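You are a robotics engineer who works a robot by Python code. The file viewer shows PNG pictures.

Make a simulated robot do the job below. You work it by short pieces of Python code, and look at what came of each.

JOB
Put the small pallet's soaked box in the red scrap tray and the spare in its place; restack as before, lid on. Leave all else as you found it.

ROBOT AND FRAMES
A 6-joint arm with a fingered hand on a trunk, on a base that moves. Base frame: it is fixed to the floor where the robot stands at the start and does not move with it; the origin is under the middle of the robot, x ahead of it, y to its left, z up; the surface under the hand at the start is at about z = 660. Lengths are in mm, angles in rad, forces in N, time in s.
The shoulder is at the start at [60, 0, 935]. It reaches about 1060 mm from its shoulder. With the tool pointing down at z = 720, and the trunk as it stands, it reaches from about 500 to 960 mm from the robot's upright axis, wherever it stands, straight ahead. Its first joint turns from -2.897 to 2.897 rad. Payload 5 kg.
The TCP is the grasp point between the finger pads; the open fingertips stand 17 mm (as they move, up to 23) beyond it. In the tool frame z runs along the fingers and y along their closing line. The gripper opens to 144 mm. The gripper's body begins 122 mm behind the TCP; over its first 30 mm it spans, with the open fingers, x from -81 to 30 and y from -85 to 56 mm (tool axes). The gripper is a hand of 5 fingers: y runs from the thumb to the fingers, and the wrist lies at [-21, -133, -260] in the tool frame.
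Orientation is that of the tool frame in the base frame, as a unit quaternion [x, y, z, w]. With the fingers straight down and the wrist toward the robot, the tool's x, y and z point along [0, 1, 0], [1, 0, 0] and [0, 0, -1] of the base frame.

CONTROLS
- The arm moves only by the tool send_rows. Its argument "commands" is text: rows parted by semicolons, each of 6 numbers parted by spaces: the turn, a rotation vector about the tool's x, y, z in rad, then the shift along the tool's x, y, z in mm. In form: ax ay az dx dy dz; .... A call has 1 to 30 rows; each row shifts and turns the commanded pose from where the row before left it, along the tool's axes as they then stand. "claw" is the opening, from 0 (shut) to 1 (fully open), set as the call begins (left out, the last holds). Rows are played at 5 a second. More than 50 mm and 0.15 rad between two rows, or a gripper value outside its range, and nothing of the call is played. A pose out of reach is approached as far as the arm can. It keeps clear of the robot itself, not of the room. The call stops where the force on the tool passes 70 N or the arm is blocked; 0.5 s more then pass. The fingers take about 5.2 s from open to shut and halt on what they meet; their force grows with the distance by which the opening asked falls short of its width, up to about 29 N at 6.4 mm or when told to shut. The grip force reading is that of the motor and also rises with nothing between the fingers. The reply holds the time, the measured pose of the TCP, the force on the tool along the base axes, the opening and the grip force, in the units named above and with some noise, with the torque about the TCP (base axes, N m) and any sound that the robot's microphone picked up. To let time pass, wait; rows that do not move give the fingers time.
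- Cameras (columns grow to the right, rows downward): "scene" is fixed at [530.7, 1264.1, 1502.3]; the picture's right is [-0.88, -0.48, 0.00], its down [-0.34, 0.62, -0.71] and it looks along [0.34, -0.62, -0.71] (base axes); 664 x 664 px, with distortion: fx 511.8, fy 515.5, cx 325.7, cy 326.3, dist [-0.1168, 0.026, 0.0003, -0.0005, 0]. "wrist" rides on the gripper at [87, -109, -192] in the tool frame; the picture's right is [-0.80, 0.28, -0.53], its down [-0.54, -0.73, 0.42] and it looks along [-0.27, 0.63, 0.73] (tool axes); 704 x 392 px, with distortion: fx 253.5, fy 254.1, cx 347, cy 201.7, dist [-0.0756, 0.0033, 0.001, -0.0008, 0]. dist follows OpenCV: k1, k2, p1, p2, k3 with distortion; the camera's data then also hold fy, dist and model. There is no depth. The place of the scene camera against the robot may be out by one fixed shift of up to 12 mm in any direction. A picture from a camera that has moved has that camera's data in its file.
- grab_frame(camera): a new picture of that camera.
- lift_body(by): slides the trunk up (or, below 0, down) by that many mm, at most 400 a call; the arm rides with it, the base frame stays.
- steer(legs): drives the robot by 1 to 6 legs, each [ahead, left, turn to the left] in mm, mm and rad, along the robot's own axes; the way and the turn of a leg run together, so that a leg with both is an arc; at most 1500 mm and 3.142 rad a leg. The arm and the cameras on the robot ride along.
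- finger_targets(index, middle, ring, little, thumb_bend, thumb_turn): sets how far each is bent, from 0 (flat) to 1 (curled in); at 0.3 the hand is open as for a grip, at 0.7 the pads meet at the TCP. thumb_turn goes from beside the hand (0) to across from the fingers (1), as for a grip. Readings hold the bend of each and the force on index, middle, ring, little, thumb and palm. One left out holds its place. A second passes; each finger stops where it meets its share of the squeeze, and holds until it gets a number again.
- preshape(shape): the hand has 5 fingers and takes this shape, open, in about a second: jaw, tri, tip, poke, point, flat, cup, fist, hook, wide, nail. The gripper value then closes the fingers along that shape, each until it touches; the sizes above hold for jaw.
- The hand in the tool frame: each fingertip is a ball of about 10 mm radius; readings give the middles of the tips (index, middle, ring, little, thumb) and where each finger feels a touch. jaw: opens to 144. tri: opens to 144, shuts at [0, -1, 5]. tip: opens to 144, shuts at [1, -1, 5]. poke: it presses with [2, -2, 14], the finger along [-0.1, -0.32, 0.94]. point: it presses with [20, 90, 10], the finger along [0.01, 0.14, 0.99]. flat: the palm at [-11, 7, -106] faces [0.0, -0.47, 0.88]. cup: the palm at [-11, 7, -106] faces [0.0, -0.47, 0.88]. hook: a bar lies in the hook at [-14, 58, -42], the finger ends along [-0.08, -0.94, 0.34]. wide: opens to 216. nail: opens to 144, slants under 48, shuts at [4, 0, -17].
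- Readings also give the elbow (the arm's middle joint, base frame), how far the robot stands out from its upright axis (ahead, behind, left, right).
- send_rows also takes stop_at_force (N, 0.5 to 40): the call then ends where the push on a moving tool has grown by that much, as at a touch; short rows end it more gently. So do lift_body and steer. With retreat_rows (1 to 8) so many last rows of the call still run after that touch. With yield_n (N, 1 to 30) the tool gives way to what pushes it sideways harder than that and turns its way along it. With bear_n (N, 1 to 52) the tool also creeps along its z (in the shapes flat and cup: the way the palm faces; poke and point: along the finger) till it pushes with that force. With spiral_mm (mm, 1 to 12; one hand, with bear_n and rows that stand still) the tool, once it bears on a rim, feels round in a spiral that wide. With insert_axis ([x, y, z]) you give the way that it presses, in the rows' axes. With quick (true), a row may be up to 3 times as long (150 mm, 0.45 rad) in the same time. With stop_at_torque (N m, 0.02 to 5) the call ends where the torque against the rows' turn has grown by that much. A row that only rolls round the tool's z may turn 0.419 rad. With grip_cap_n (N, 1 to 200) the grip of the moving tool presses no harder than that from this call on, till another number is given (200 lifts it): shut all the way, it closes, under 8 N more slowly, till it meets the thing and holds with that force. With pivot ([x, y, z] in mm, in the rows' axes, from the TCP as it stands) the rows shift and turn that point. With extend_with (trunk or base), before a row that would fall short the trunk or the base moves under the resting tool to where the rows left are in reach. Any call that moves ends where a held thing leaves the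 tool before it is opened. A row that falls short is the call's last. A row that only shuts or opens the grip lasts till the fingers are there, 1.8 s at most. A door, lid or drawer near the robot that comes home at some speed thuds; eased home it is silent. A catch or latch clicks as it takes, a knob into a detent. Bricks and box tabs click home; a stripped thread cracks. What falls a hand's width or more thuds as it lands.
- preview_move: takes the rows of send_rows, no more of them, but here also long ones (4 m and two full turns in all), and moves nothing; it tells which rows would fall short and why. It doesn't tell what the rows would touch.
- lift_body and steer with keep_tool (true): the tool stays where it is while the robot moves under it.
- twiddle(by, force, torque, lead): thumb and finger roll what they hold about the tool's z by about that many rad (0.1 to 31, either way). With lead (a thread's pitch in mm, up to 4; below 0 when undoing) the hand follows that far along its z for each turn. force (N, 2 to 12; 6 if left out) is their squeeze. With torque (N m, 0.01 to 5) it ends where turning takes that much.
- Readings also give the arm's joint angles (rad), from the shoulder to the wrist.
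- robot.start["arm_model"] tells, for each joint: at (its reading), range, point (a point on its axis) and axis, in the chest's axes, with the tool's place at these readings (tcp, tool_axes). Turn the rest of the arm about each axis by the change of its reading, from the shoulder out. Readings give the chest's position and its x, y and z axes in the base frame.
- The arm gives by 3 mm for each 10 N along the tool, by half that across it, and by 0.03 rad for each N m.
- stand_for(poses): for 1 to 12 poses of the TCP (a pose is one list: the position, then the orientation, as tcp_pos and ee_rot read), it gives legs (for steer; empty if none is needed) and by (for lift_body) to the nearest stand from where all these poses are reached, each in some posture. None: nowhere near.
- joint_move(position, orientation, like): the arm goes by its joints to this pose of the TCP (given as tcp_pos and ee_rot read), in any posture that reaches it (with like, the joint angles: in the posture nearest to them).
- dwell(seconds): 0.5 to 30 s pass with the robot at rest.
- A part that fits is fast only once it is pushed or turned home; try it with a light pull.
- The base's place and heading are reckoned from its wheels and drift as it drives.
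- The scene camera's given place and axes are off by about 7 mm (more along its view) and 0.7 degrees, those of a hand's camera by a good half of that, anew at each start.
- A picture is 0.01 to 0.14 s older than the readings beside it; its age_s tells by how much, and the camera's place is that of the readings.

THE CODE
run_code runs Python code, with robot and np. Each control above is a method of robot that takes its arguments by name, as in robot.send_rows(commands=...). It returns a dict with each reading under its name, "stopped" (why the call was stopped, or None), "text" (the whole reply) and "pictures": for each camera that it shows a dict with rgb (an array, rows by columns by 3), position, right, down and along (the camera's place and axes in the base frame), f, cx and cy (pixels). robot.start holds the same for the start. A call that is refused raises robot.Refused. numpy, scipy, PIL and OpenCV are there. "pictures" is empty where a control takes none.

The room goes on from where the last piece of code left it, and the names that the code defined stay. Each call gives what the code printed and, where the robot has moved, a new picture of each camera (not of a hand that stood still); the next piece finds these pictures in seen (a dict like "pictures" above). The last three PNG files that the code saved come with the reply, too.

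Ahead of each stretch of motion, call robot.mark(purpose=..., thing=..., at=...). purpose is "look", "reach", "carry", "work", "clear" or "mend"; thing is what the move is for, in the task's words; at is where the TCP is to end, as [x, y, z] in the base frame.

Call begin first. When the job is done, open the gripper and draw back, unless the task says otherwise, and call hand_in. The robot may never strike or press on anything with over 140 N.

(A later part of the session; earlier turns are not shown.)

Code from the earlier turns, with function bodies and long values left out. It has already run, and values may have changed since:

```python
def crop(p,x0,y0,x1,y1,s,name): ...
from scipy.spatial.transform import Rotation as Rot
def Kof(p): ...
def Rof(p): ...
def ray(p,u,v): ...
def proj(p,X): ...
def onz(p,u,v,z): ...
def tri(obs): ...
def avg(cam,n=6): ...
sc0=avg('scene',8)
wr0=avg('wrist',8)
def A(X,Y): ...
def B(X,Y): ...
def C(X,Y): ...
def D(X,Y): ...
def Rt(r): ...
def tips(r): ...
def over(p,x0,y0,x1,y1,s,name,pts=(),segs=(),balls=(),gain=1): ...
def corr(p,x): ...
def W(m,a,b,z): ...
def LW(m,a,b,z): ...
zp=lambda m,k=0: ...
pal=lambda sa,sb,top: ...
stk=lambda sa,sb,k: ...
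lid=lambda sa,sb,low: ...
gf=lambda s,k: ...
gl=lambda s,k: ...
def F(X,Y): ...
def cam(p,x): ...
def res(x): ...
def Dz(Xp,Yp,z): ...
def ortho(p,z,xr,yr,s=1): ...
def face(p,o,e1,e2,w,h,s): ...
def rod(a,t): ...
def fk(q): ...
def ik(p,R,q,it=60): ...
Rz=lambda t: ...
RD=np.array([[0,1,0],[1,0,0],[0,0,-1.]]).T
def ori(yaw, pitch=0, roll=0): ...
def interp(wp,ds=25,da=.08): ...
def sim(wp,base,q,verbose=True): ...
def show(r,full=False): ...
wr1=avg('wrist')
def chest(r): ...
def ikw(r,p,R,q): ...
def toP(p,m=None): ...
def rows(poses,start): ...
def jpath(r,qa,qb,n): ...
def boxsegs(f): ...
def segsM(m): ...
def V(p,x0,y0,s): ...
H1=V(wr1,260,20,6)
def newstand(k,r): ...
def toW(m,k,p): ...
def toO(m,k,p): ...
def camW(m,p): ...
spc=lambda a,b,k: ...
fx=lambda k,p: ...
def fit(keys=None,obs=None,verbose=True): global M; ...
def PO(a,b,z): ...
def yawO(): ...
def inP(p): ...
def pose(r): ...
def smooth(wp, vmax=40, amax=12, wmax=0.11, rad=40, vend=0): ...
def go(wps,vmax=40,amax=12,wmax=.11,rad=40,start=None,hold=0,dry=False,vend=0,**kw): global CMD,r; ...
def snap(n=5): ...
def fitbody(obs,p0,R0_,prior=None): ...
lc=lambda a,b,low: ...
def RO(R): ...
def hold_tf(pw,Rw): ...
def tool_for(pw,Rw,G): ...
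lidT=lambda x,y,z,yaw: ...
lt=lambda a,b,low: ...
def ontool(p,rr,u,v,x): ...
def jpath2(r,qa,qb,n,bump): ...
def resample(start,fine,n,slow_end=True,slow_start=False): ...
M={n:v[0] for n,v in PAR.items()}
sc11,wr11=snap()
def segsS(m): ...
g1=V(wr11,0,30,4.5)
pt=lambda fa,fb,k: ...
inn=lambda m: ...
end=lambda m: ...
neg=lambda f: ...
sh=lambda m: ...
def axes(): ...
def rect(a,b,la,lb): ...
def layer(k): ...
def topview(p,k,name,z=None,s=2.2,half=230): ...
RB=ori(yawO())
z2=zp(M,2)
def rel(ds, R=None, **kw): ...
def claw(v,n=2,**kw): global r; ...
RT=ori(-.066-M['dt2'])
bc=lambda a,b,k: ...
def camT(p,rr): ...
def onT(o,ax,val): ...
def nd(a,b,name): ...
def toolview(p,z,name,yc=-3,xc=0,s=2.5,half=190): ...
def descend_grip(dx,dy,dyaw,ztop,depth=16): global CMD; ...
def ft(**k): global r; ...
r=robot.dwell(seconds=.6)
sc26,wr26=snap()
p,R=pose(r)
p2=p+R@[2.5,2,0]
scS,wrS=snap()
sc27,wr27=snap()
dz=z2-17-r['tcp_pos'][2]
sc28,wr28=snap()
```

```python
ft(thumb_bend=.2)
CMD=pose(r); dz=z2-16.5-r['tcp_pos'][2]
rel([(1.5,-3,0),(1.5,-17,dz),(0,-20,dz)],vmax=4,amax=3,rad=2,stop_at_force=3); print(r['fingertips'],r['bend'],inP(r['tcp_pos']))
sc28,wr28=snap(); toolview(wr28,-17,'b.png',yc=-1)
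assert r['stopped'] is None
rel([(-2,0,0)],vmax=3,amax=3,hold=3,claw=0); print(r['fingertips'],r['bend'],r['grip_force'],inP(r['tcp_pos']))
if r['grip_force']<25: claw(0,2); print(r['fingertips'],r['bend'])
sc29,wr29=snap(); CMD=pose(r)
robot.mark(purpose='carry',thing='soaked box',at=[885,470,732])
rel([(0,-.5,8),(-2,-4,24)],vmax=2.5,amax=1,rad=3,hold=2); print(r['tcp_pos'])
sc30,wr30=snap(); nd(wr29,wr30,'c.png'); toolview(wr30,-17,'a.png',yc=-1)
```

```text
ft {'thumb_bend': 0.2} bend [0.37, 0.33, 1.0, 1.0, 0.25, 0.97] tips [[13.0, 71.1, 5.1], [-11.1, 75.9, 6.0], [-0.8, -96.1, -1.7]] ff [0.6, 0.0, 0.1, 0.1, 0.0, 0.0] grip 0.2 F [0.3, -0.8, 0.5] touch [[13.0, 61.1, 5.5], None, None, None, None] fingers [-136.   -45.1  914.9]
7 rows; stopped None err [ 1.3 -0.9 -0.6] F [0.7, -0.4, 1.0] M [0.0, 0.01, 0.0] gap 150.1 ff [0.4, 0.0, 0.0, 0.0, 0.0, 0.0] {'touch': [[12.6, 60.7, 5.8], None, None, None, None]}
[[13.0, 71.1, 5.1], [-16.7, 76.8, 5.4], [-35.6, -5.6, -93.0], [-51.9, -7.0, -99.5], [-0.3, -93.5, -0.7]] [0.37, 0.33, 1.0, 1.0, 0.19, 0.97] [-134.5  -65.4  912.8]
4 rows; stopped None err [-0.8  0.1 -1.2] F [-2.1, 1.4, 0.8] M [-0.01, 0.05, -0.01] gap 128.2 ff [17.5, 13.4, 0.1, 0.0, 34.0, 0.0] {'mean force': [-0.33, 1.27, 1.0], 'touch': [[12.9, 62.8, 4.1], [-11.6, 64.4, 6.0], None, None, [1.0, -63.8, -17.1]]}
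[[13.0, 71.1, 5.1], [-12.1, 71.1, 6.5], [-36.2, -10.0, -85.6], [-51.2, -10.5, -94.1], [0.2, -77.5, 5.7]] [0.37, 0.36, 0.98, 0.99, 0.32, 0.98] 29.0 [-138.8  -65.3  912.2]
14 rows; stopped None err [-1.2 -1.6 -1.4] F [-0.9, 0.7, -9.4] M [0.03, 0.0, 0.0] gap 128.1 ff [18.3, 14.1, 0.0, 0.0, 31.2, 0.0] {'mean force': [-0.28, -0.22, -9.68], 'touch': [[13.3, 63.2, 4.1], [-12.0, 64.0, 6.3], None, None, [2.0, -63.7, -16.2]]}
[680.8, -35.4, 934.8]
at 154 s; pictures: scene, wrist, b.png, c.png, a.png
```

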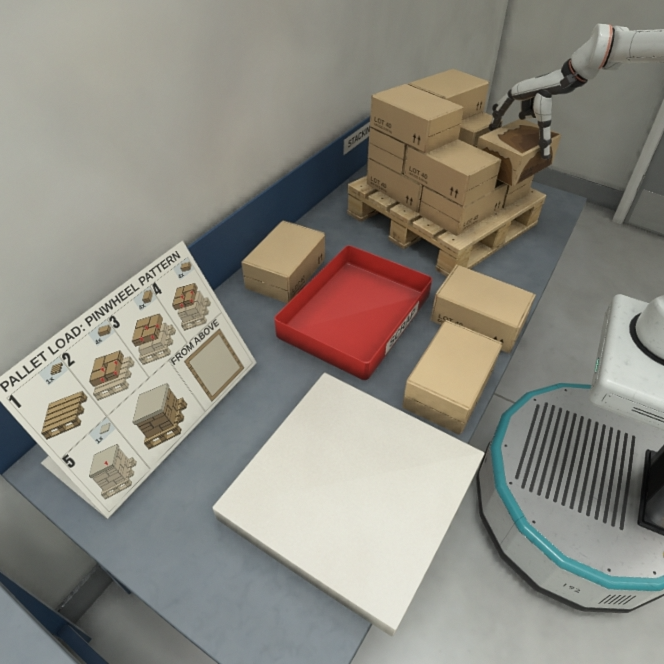

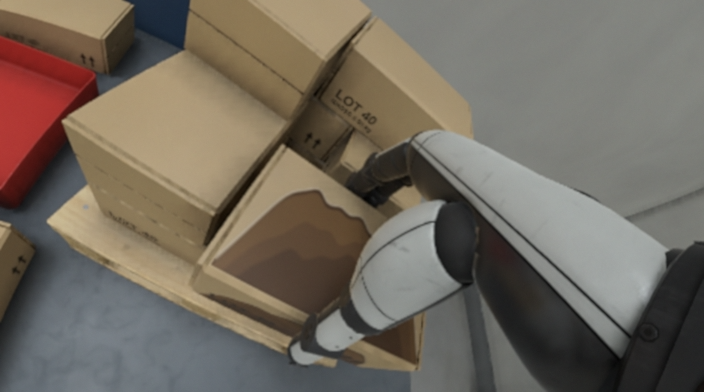

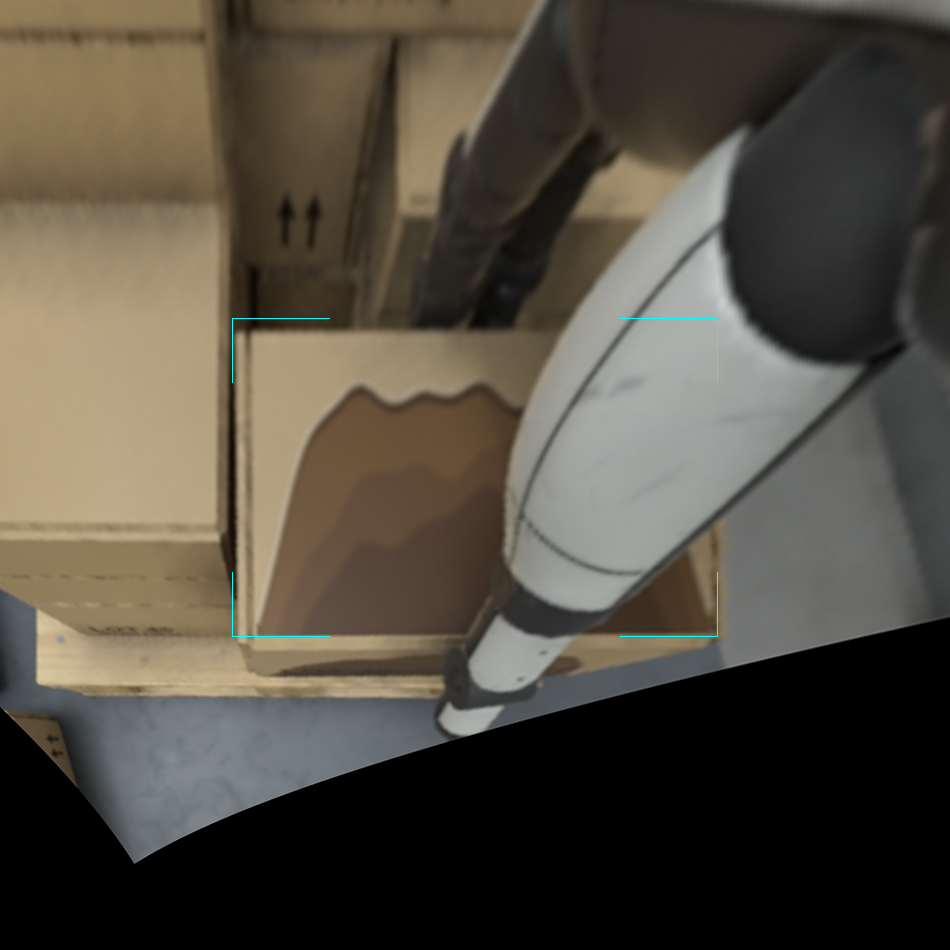

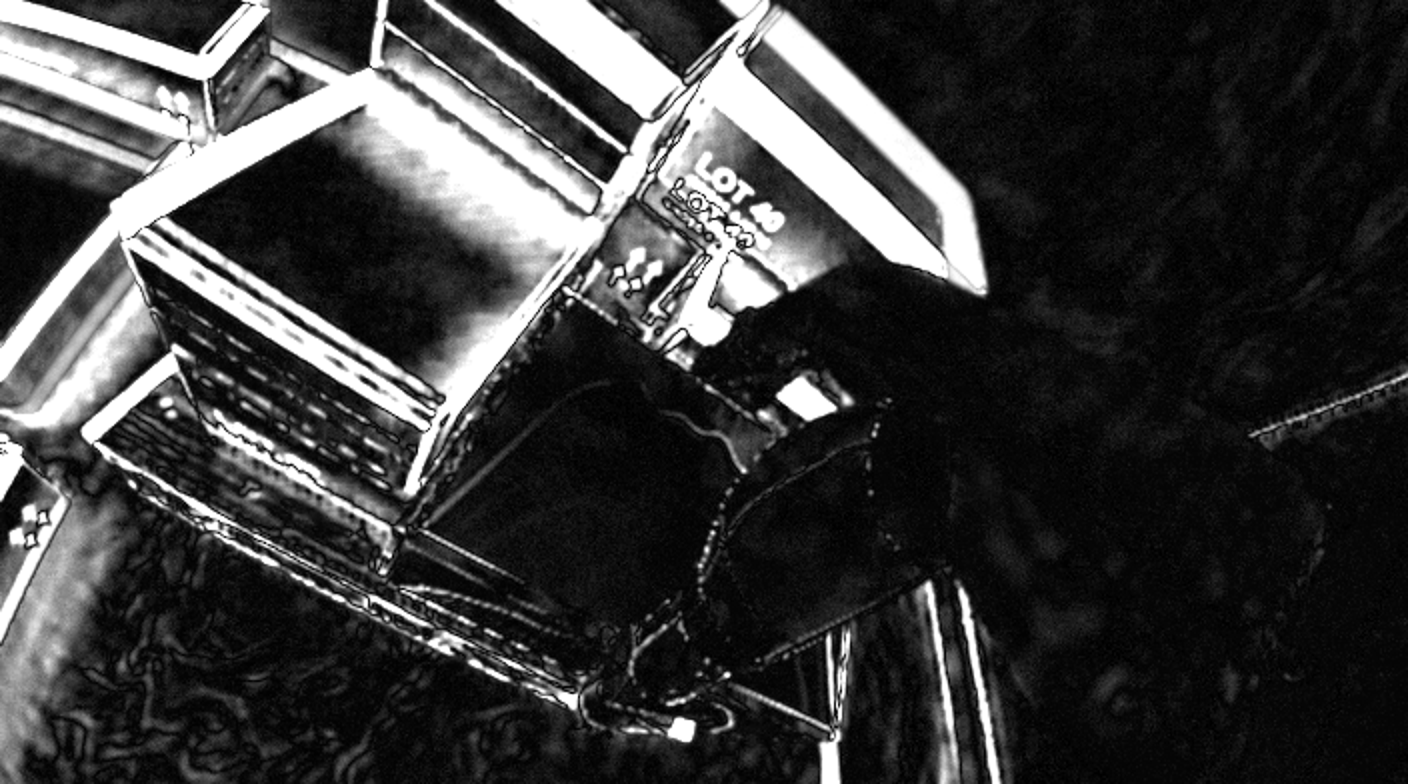

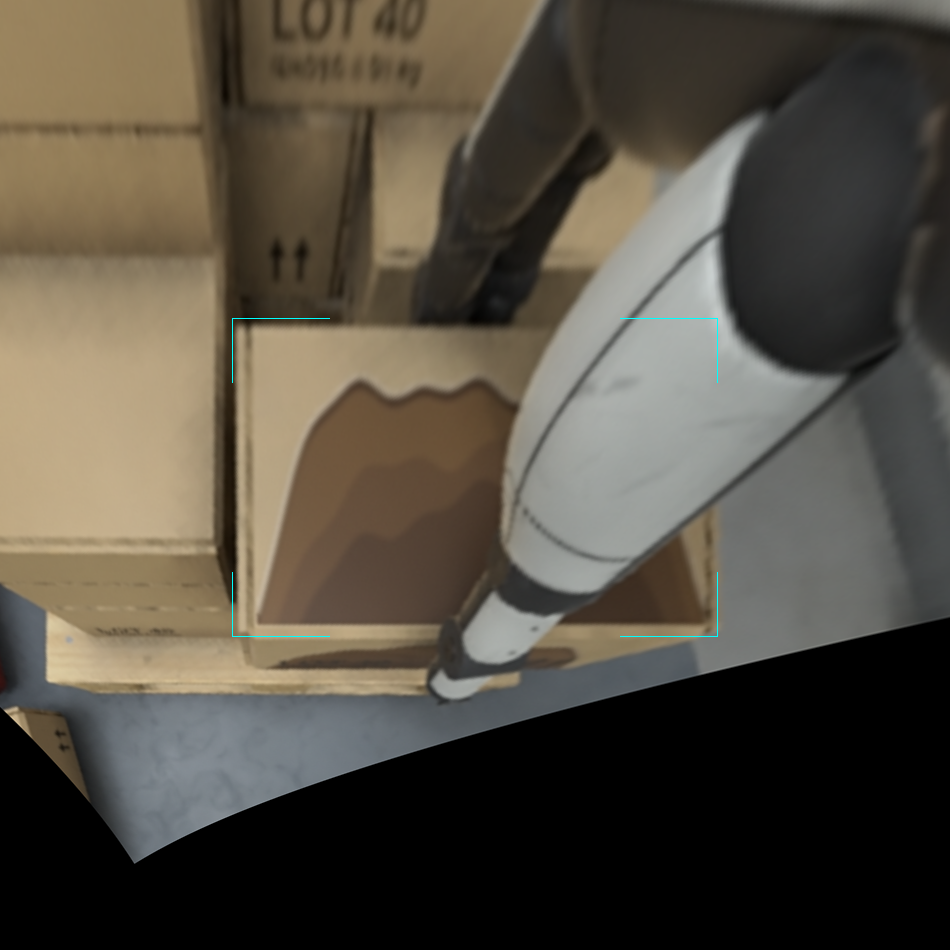

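```python
s0=camW(M,sc0)
print('tray corners',tri([(s0,)+D(806,312)[1:],(camW(M,wr0),)+B(143,192)[1:]]),tri([(s0,)+D(472,182)[1:],(camW(M,wr11),)+g1(594,558)[1:]]),tri([(s0,)+D(178,474)[1:],(camW(M,wr1),)+H1(445,198)[1:]]))
tr=np.array([onz(s0,*D(*q)[1:],720) for q in [(552,660),(810,310),(472,178),(175,474)]]); print(tr)
tc=toO(M,2,tr.mean(0)); print(tc)
robot.mark(purpose='carry',thing='soaked box',at=[tc[0],tc[1],732])
go([(PO(-150,-74,1000),RB),(PO(-165,-60,1035),RB),(PO(-170,200,1030),RB),([800,400,990],RT),([tc[0]-5,tc[1],880],RT),([tc[0]-5,tc[1],746],RT)],vmax=36,amax=6,rad=30)
sc31,wr31=snap(); crop(sc31,230,150,500,420,4,'a.png')
```

```text
tray corners (array([758.3, 332.7, 719.6]), [np.float64(1.1144238250540341), np.float64(1.1144238250540464)]) (array([990.4, 317.4, 722.2]), [np.float64(0.6275787805248372), np.float64(0.6275787805247366)]) (array([1011.9,  627.1,  720.6]), [np.float64(0.5648598014667165), np.float64(0.564859801466281)])
[[ 777.4  647.   720. ]
 [ 757.8  329.3  720. ]
 [ 992.8  311.4  720. ]
 [1014.2  626.7  720. ]]
[890.4 467.3 720. ]
29 rows; stopped None err [ 3.4 -0.7 -0.7] F [0.2, -0.8, -9.1] M [0.03, -0.01, 0.02] gap 128.2 ff [18.1, 12.7, 0.1, 0.0, 29.9, 0.0] {'touch': [[11.6, 62.6, 4.6], [-12.4, 61.7, 5.9], None, None, [1.0, -64.4, -16.4]]}
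at 160 s; pictures: scene, wrist, a.png
```

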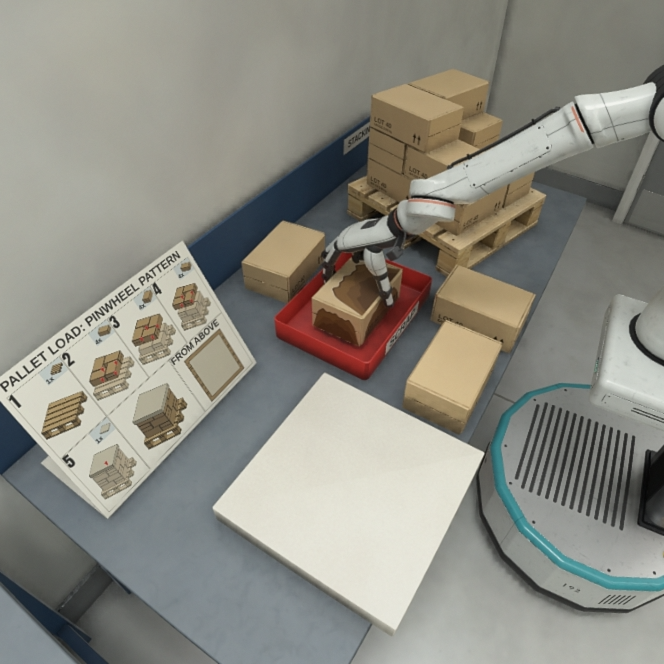

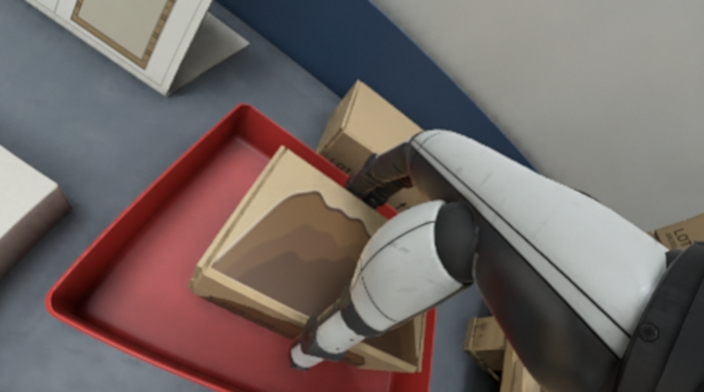

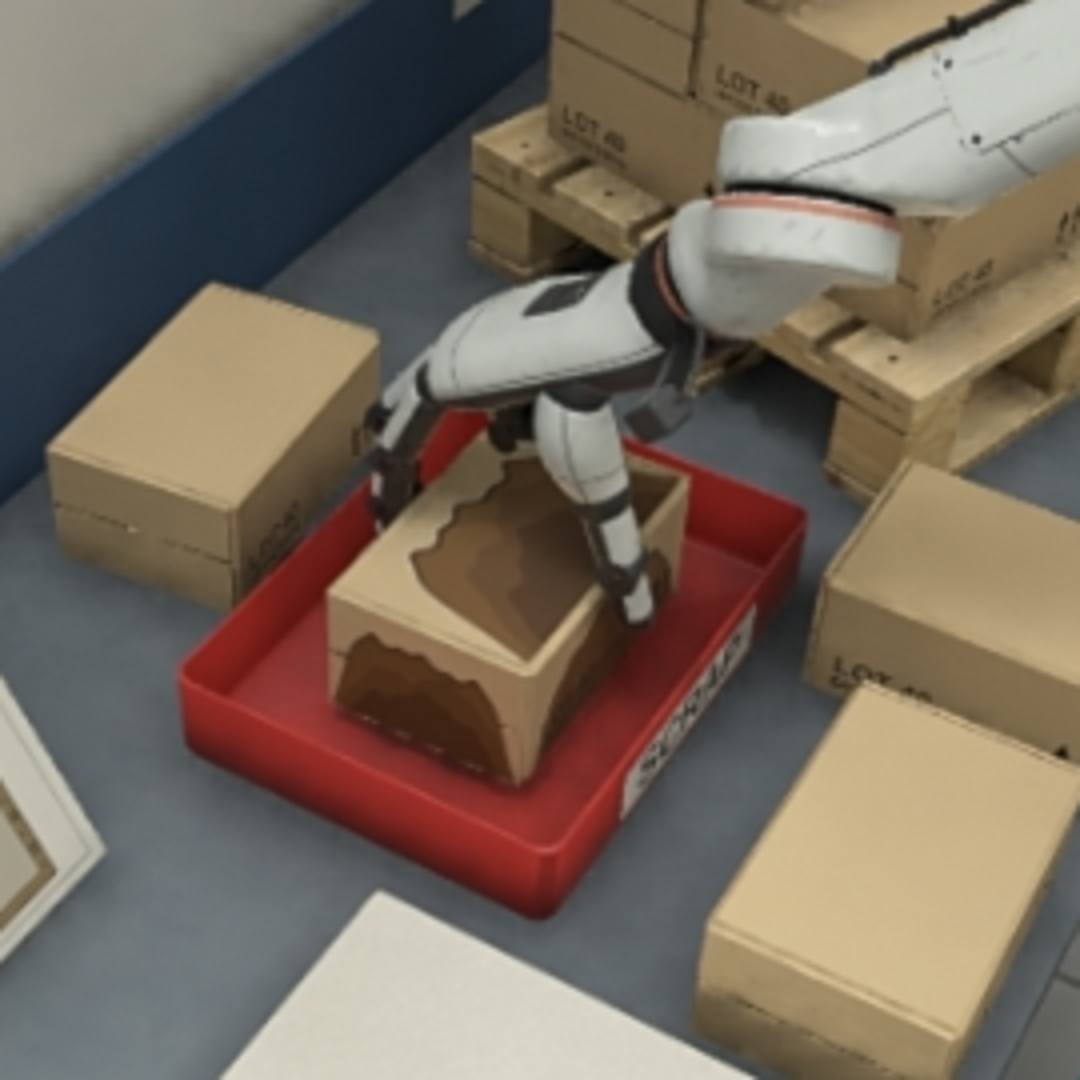

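```python
CMD=pose(r)
rel([(0,0,-18)],vmax=3,amax=2,stop_at_force=12); print(r['tcp_pos'])
assert r['stopped'] or r['force'][2]>-5
robot.mark(purpose='clear',thing='soaked box',at=[889,467,790])
ft(middle=.33,thumb_bend=.23)
p,R=pose(r); sp=toO(M,2,[M['spx'],M['spy'],M['zt']+M['H']]); RS=ori(M['spt']-M['dt2']); print(sp)
robot.mark(purpose='reach',thing='spare box',at=[sp[0]+3,sp[1],sp[2]-17])
go([(p+[3,0,3],R),(p+[3,0,62],R),(sp+[4,0,52],RS),(sp+[4,0,26],RS)],vmax=26,amax=6,rad=14)
sc32,wr32=snap(); r32=r; print(r['fingertips'],r['bend'],r['tcp_pos'],r['joint angles'])
zb=M['zt']+M['H']
toolview(wr32,r['tcp_pos'][2]-zb,'b.png',yc=-1); crop(sc32,200,130,470,400,4,'a.png')
```

```text
8 rows; stopped None err [ 0.7 -0.9  4.6] F [-1.7, -0.2, 0.0] M [-0.01, -0.34, -0.03] gap 127.1 ff [16.8, 11.9, 0.1, 0.0, 30.5, 0.1] {'touch': [[12.1, 61.9, 6.4], [-12.5, 61.7, 6.5], None, None, [1.1, -65.6, -17.5]]}
[889.5, 465.7, 731.9]
ft {'middle': 0.33, 'thumb_bend': 0.23} bend [0.37, 0.33, 1.0, 1.0, 0.13, 0.97] tips [[11.1, 69.8, 5.8], [-12.1, 75.6, 6.4], [-2.5, -91.6, -0.9]] ff [2.5, 0.0, 0.0, 0.0, 1.1, 0.0] grip 1.9 F [0.6, -0.1, 1.0] touch [[12.1, 61.9, 5.7], None, None, None, [0.9, -66.3, -21.7]] fingers [-130.   471.3  728.2]
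[1113.6  409.7  745. ]
16 rows; stopped stopped in row 3: the held thing left the tool; the commanded pose is now the measured one err [-225.3   56.3  -28.8] F [1.0, 0.9, 0.2] M [0.02, 0.02, -0.01] gap 144.1 ff [0.4, 0.1, 0.0, 0.0, 0.0, 0.0] {'touch': [[11.1, 58.3, 5.9], None, None, None, None], 'stopped in row 3': 'the held thing left the tool; the commanded pose is now the measured one'}
[[12.1, 69.1, 6.0], [-11.7, 76.4, 7.0], [-35.8, -5.8, -92.6], [-51.8, -6.7, -99.7], [1.7, -90.8, 0.3]] [0.37, 0.33, 1.0, 1.0, 0.09, 0.98] [892.3, 466.0, 742.2] [-0.276, 0.483, 0.0, 1.765, -0.773, 0.407, 0.824]
at 164 s; pictures: scene, wrist, b.png, a.png
```

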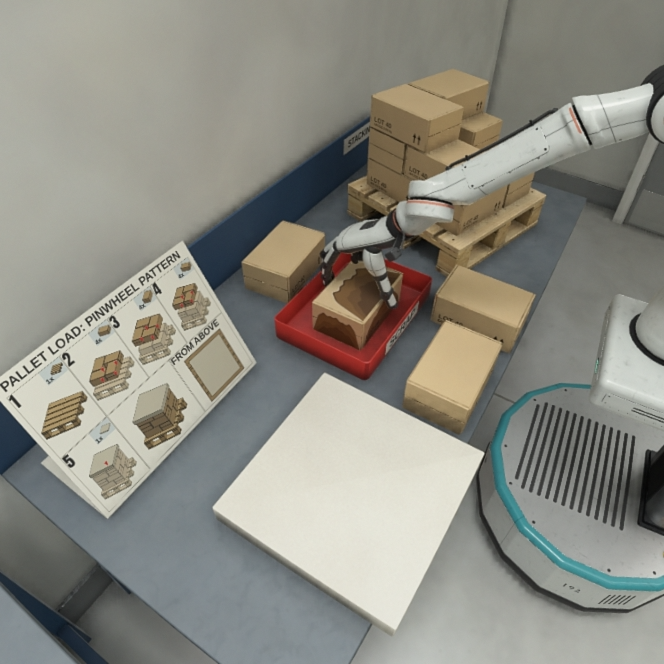

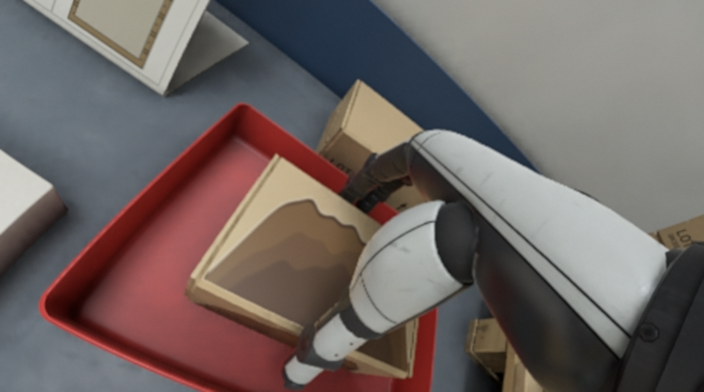

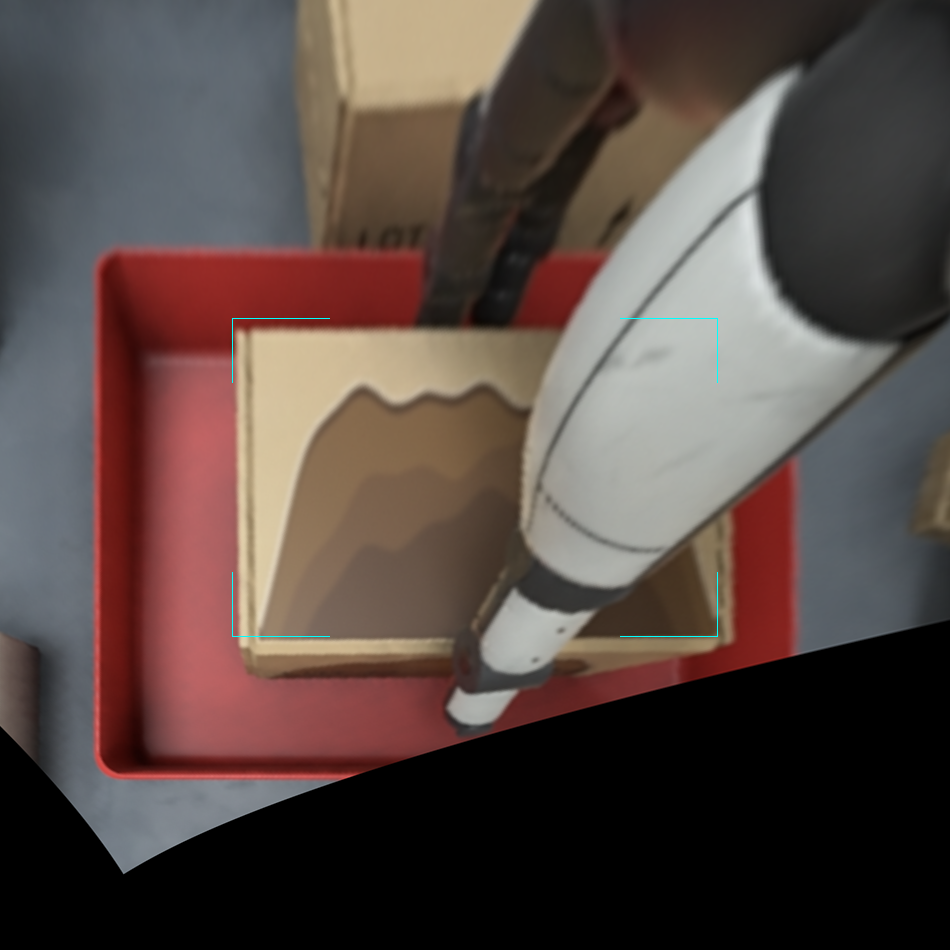

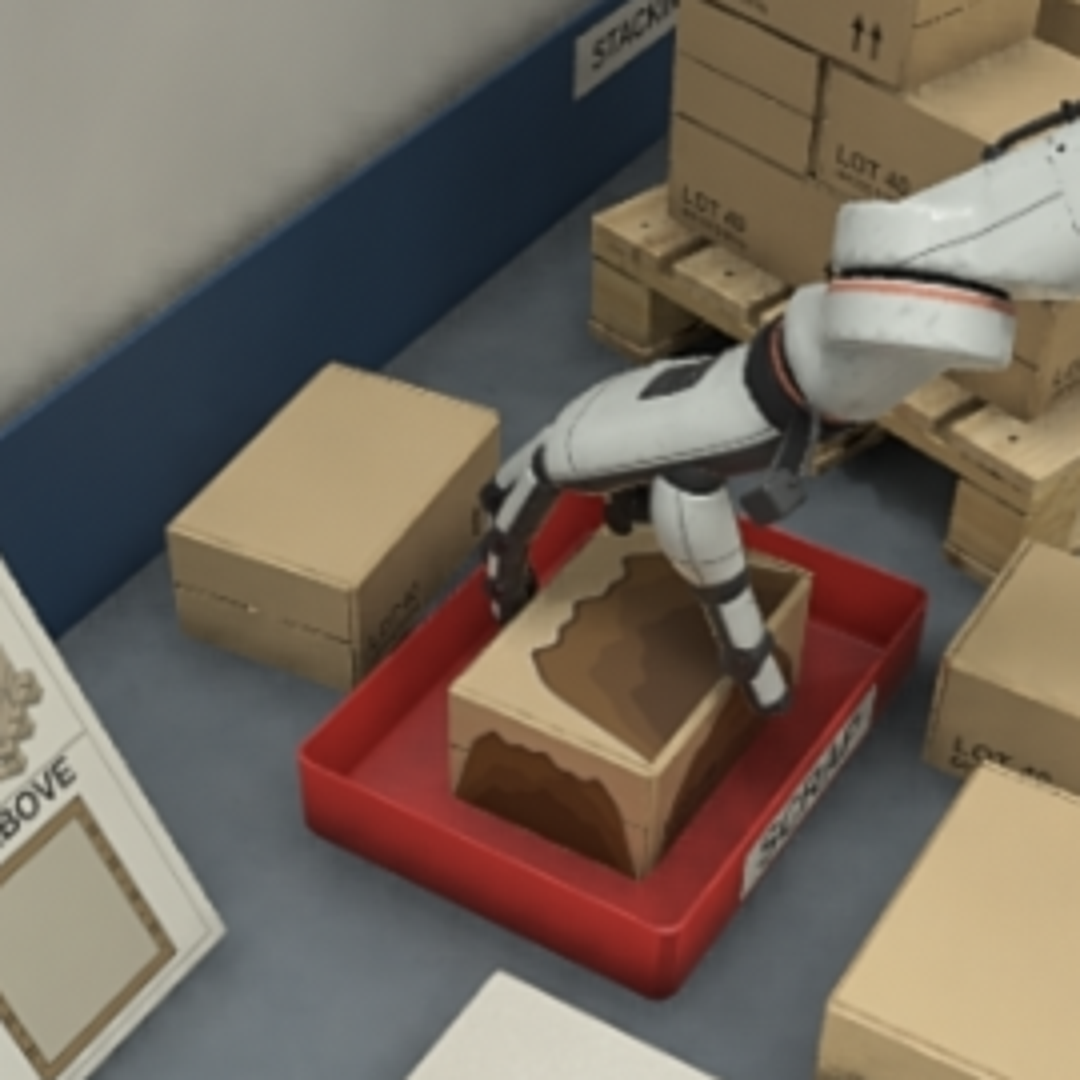

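```python
p,R=pose(r)
go([(p+[0,0,50],R),(sp+[4,0,52],RS),(sp+[4,0,26],RS)],vmax=26,amax=7,rad=14,claw=.95)
sc32,wr32=snap(); r32=r; print(r['fingertips'],r['bend'],r['tcp_pos'],r['joint angles'],Rot.from_matrix(Rt(r)@RD.T).as_rotvec().round(4).tolist())
toolview(wr32,r['tcp_pos'][2]-zb,'b.png',yc=-1); crop(sc32,200,130,470,400,4,'a.png')
```

```text
15 rows; stopped None err [ 0.7  0.5 -0. ] F [0.5, 0.1, -1.0] M [0.03, -0.01, 0.02] gap 136.5 ff [0.0, 0.0, 0.0, 0.0, 0.0, 0.1] {}
[[11.7, 71.4, 6.7], [-11.9, 78.1, 7.0], [-34.4, -9.8, -77.5], [-50.4, -12.1, -87.1], [-0.1, -79.5, 3.6]] [0.33, 0.32, 0.95, 0.96, 0.32, 0.97] [1118.3, 410.2, 771.0] [-0.101, 1.173, 0.0, 0.501, -0.307, 0.96, -0.157] [0.0042, 0.0014, 0.0255]
at 168 s; pictures: scene, wrist, b.png, a.png
```

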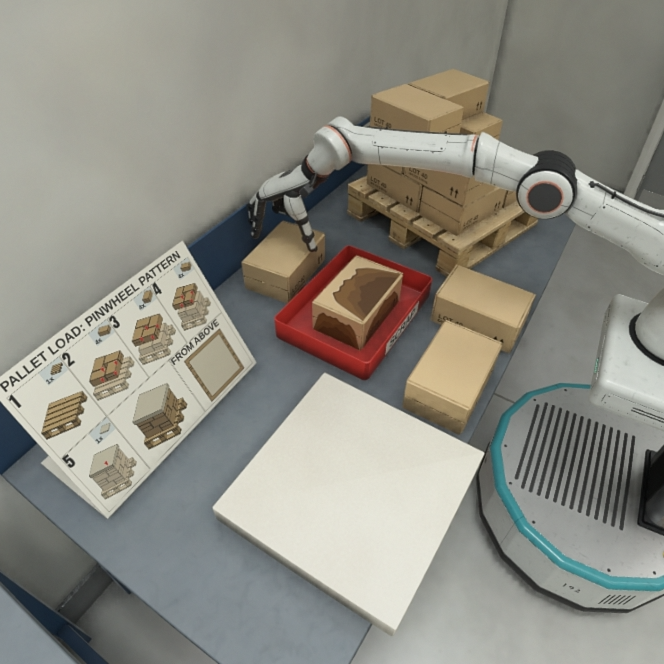

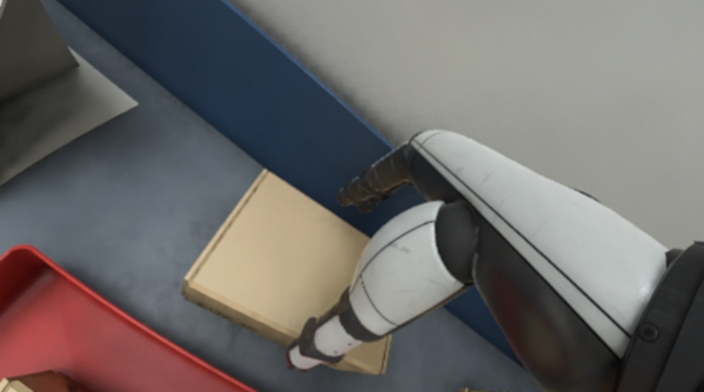

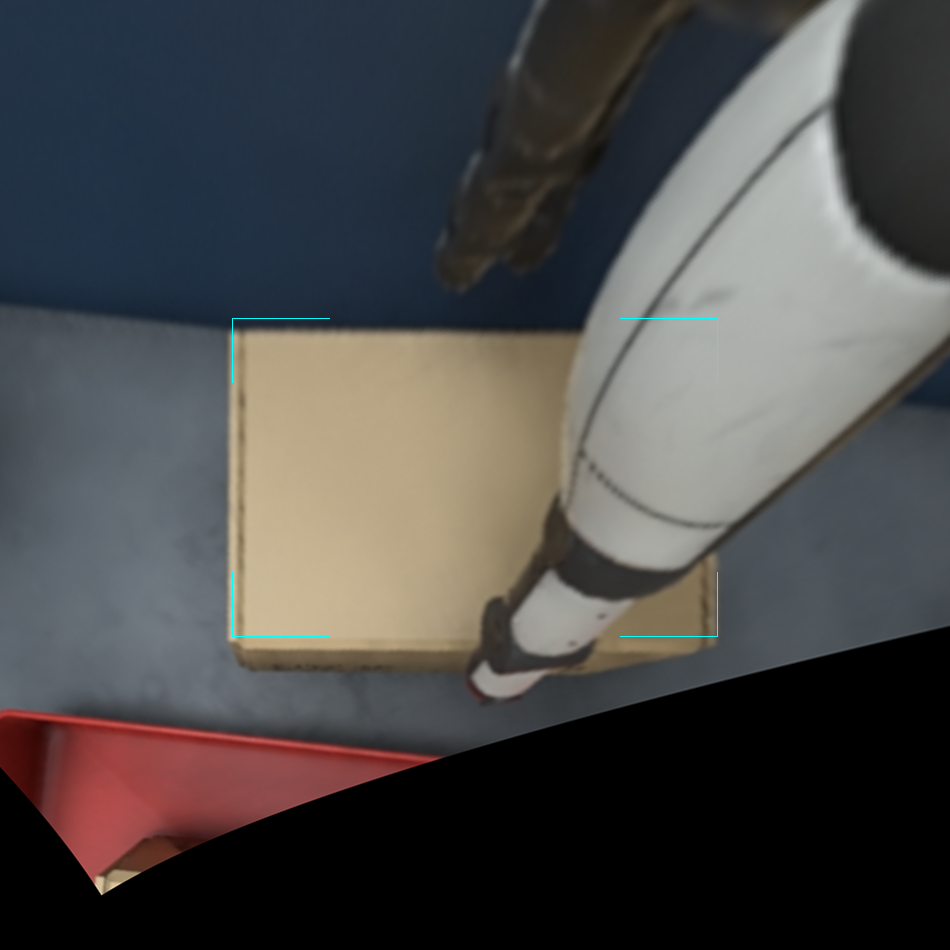

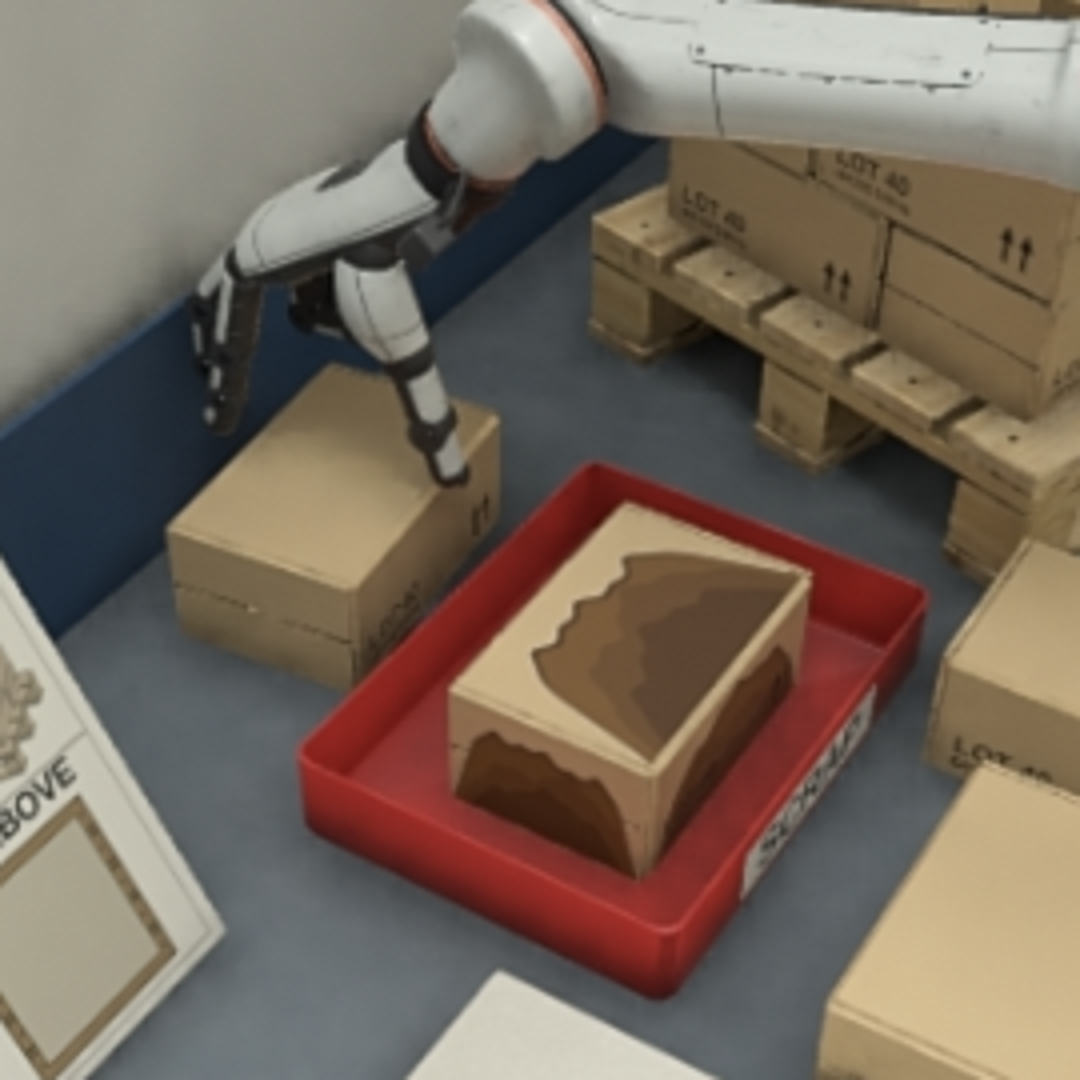

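```python
def take(dx,dy,dyaw,ztop,depth=16.5):
    global CMD
    p,R=pose(r)
    ft(index=.365,middle=.33,thumb_bend=.27)
    p=(p+pose(r)[0])/2
    yw=Rot.from_matrix(R@RD.T).as_rotvec()[2]; R2=ori(yw+dyaw); p2=p+R@[dx,dy,0]
    go([(np.r_[p2[:2],ztop+15],R2),(np.r_[p2[:2],ztop-depth],R2)],start=(p,R),vmax=4,amax=1.5,rad=3,stop_at_force=6); print(r['fingertips'],r['bend'],r['tcp_pos'])
    assert r['stopped'] is None
    go([(CMD[0]+R2@[0,-3,0],R2)],start=CMD,vmax=3,amax=3,hold=3,claw=0); print(r['fingertips'],r['bend'],r['grip_force'],r['tcp_pos'])
    if r['grip_force']<25: claw(0,2); print(r['fingertips'],r['bend'])
    CMD=pose(r)
take(1,-1,-.005,zb)
sc33,wr33=snap()
robot.mark(purpose='carry',thing='spare box',at=PO(-137,-66,z2-17).tolist())
p,R=pose(r)
go([(p+[0,0,8],R),(p+[-4,0,25],R)],vmax=2.5,amax=1,rad=3,hold=2); print(r['tcp_pos'])
sc34,wr34=snap(); nd(wr33,wr34,'c.png'); toolview(wr34,-17,'a.png',yc=-1)
wpS=[([1092,410,800],RS),([1050,415,860],RS),([900,420,970],ori(-.1)),(PO(-160,330,1035),RB),(PO(-160,-60,1035),RB),(PO(-146,-80,1005),RB),(PO(-140,-77,z2),RB)]
go(wpS,vmax=40,amax=7,rad=30,dry=True);
```

```text
ft {'index': 0.365, 'middle': 0.33, 'thumb_bend': 0.27} bend [0.28, 0.33, 0.95, 0.96, 0.28, 0.97] tips [[8.7, 84.2, 3.0], [-15.8, 77.2, 5.1], [-0.9, -85.7, 1.7]] ff [0.1, 0.0, 0.0, 0.0, 0.1, 0.0] grip 0.0 F [0.4, 1.0, 0.0] touch None fingers [103.7 503.4 771.5]
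13 rows; stopped None err [-1.3 -0.3 -0. ] F [-0.2, -0.2, -0.1] M [-0.01, 0.01, 0.02] gap 156.4 ff [0.1, 0.0, 0.1, 0.0, 0.0, 0.0] {}
[[8.7, 84.2, 3.0], [-15.8, 77.2, 5.1], [-34.4, -9.8, -77.5], [-50.4, -12.1, -87.1], [-0.9, -85.7, 1.7]] [0.28, 0.33, 0.95, 0.96, 0.28, 0.97] [1116.1, 410.9, 728.5]
5 rows; stopped None err [-1.7 -0.5 -0.2] F [1.6, 0.4, 2.7] M [0.01, -0.18, -0.09] gap 130.9 ff [17.4, 14.0, 0.0, 0.0, 31.6, 0.0] {'mean force': [2.44, -0.49, 1.89], 'touch': [[12.8, 62.2, -16.1], [-13.4, 62.9, 5.3], None, None, [1.3, -62.8, -16.7]]}
[[11.7, 75.9, 6.5], [-10.9, 71.5, 5.1], [-34.8, -9.5, -87.6], [-51.3, -9.1, -94.8], [-0.4, -74.2, 5.3]] [0.33, 0.36, 0.99, 1.0, 0.32, 0.98] 29.0 [1112.7, 410.6, 728.3]
15 rows; stopped None err [ 2.4  1.4 -0.4] F [0.1, 0.5, -9.9] M [0.02, 0.02, 0.02] gap 131.5 ff [11.8, 15.3, 0.0, 0.0, 26.6, 0.0] {'mean force': [-0.02, -0.13, -9.47], 'touch': [[12.0, 64.1, -10.1], [-13.6, 63.5, 5.8], None, None, [1.1, -62.8, -16.8]]}
[1111.1, 412.0, 752.9]
29 every row is in reach
fingertips at the last pose, as now bent (base frame): [[754.0, -59.0, 923.0], [741.0, -82.0, 923.0], [662.0, -76.0, 1023.0], [655.0, -90.0, 1030.0], [612.0, -18.0, 925.0]]
at 176 s; pictures: scene, wrist, c.png, a.png
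```

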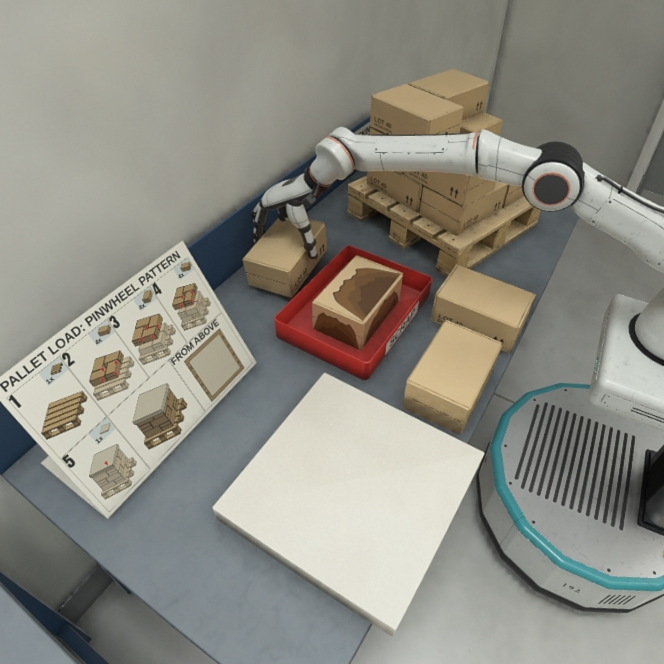

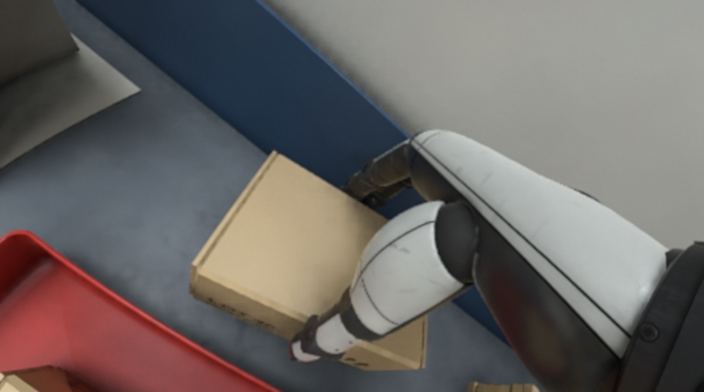

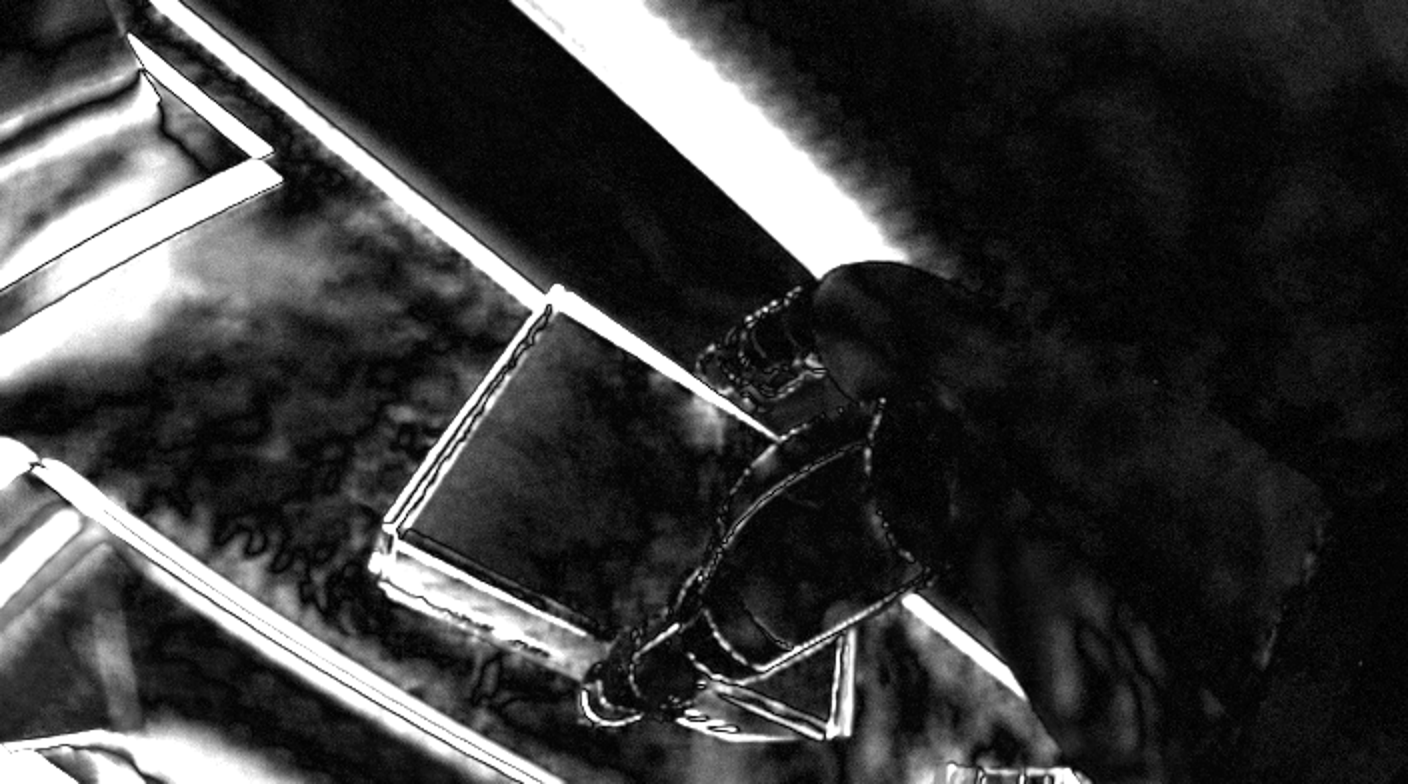

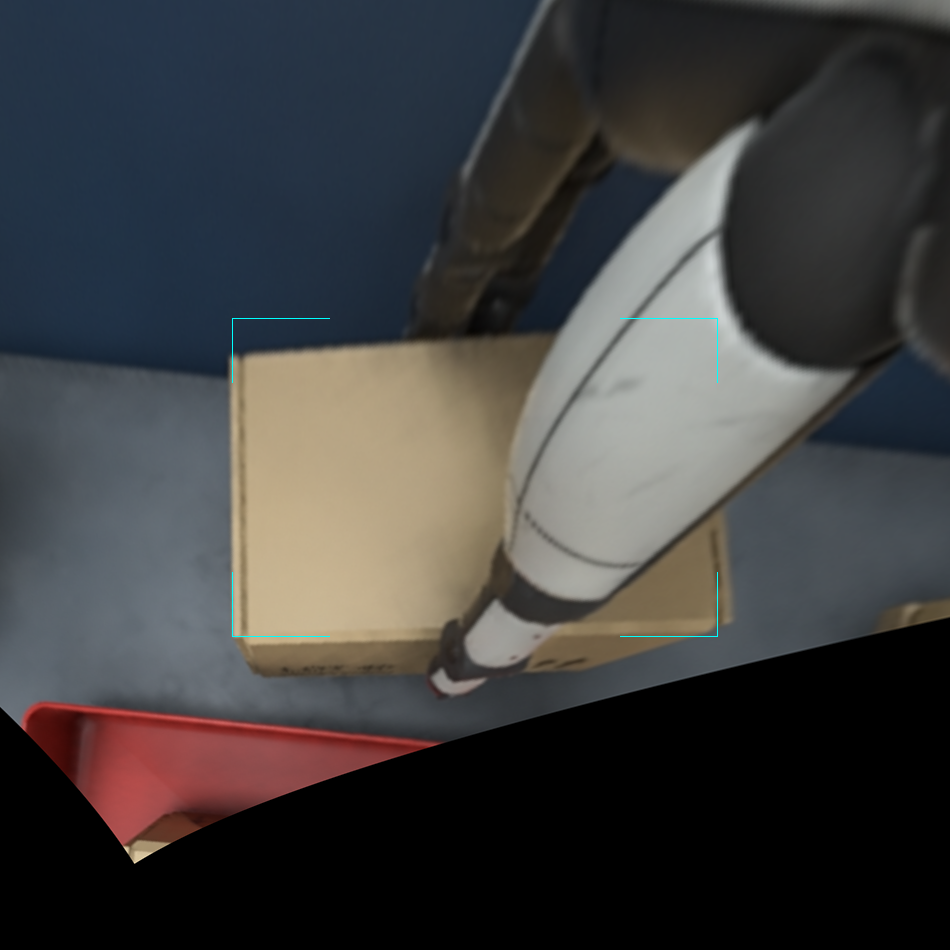

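```python
go([([1096,411,792],RS)],vmax=12,amax=7,hold=3); print(r['fingertips'],r['bend'],r['grip_force'])
sc35,wr35=snap(); nd(wr35,wr34,'c.png'); toolview(wr35,-17,'a.png',yc=-1); crop(sc35,200,130,400,330,5,'b.png')
```

```text
8 rows; stopped None err [-0.7 -1.  -1.2] F [0.2, -0.6, -10.2] M [0.02, 0.01, -0.02] gap 132.7 ff [11.9, 15.9, 0.1, 0.1, 27.2, 0.0] {'mean force': [-0.15, 0.16, -9.57], 'touch': [[12.7, 63.0, -9.8], [-13.4, 63.3, 6.2], None, None, [0.7, -62.5, -15.9]]}
[[12.2, 74.0, 6.3], [-12.8, 70.1, 6.9], [-36.5, -5.4, -92.7], [-51.5, -8.3, -100.2], [0.0, -75.3, 4.7]] [0.34, 0.36, 1.0, 1.0, 0.32, 0.98] 28.6
at 178 s; pictures: scene, wrist, c.png, a.png, b.png
```

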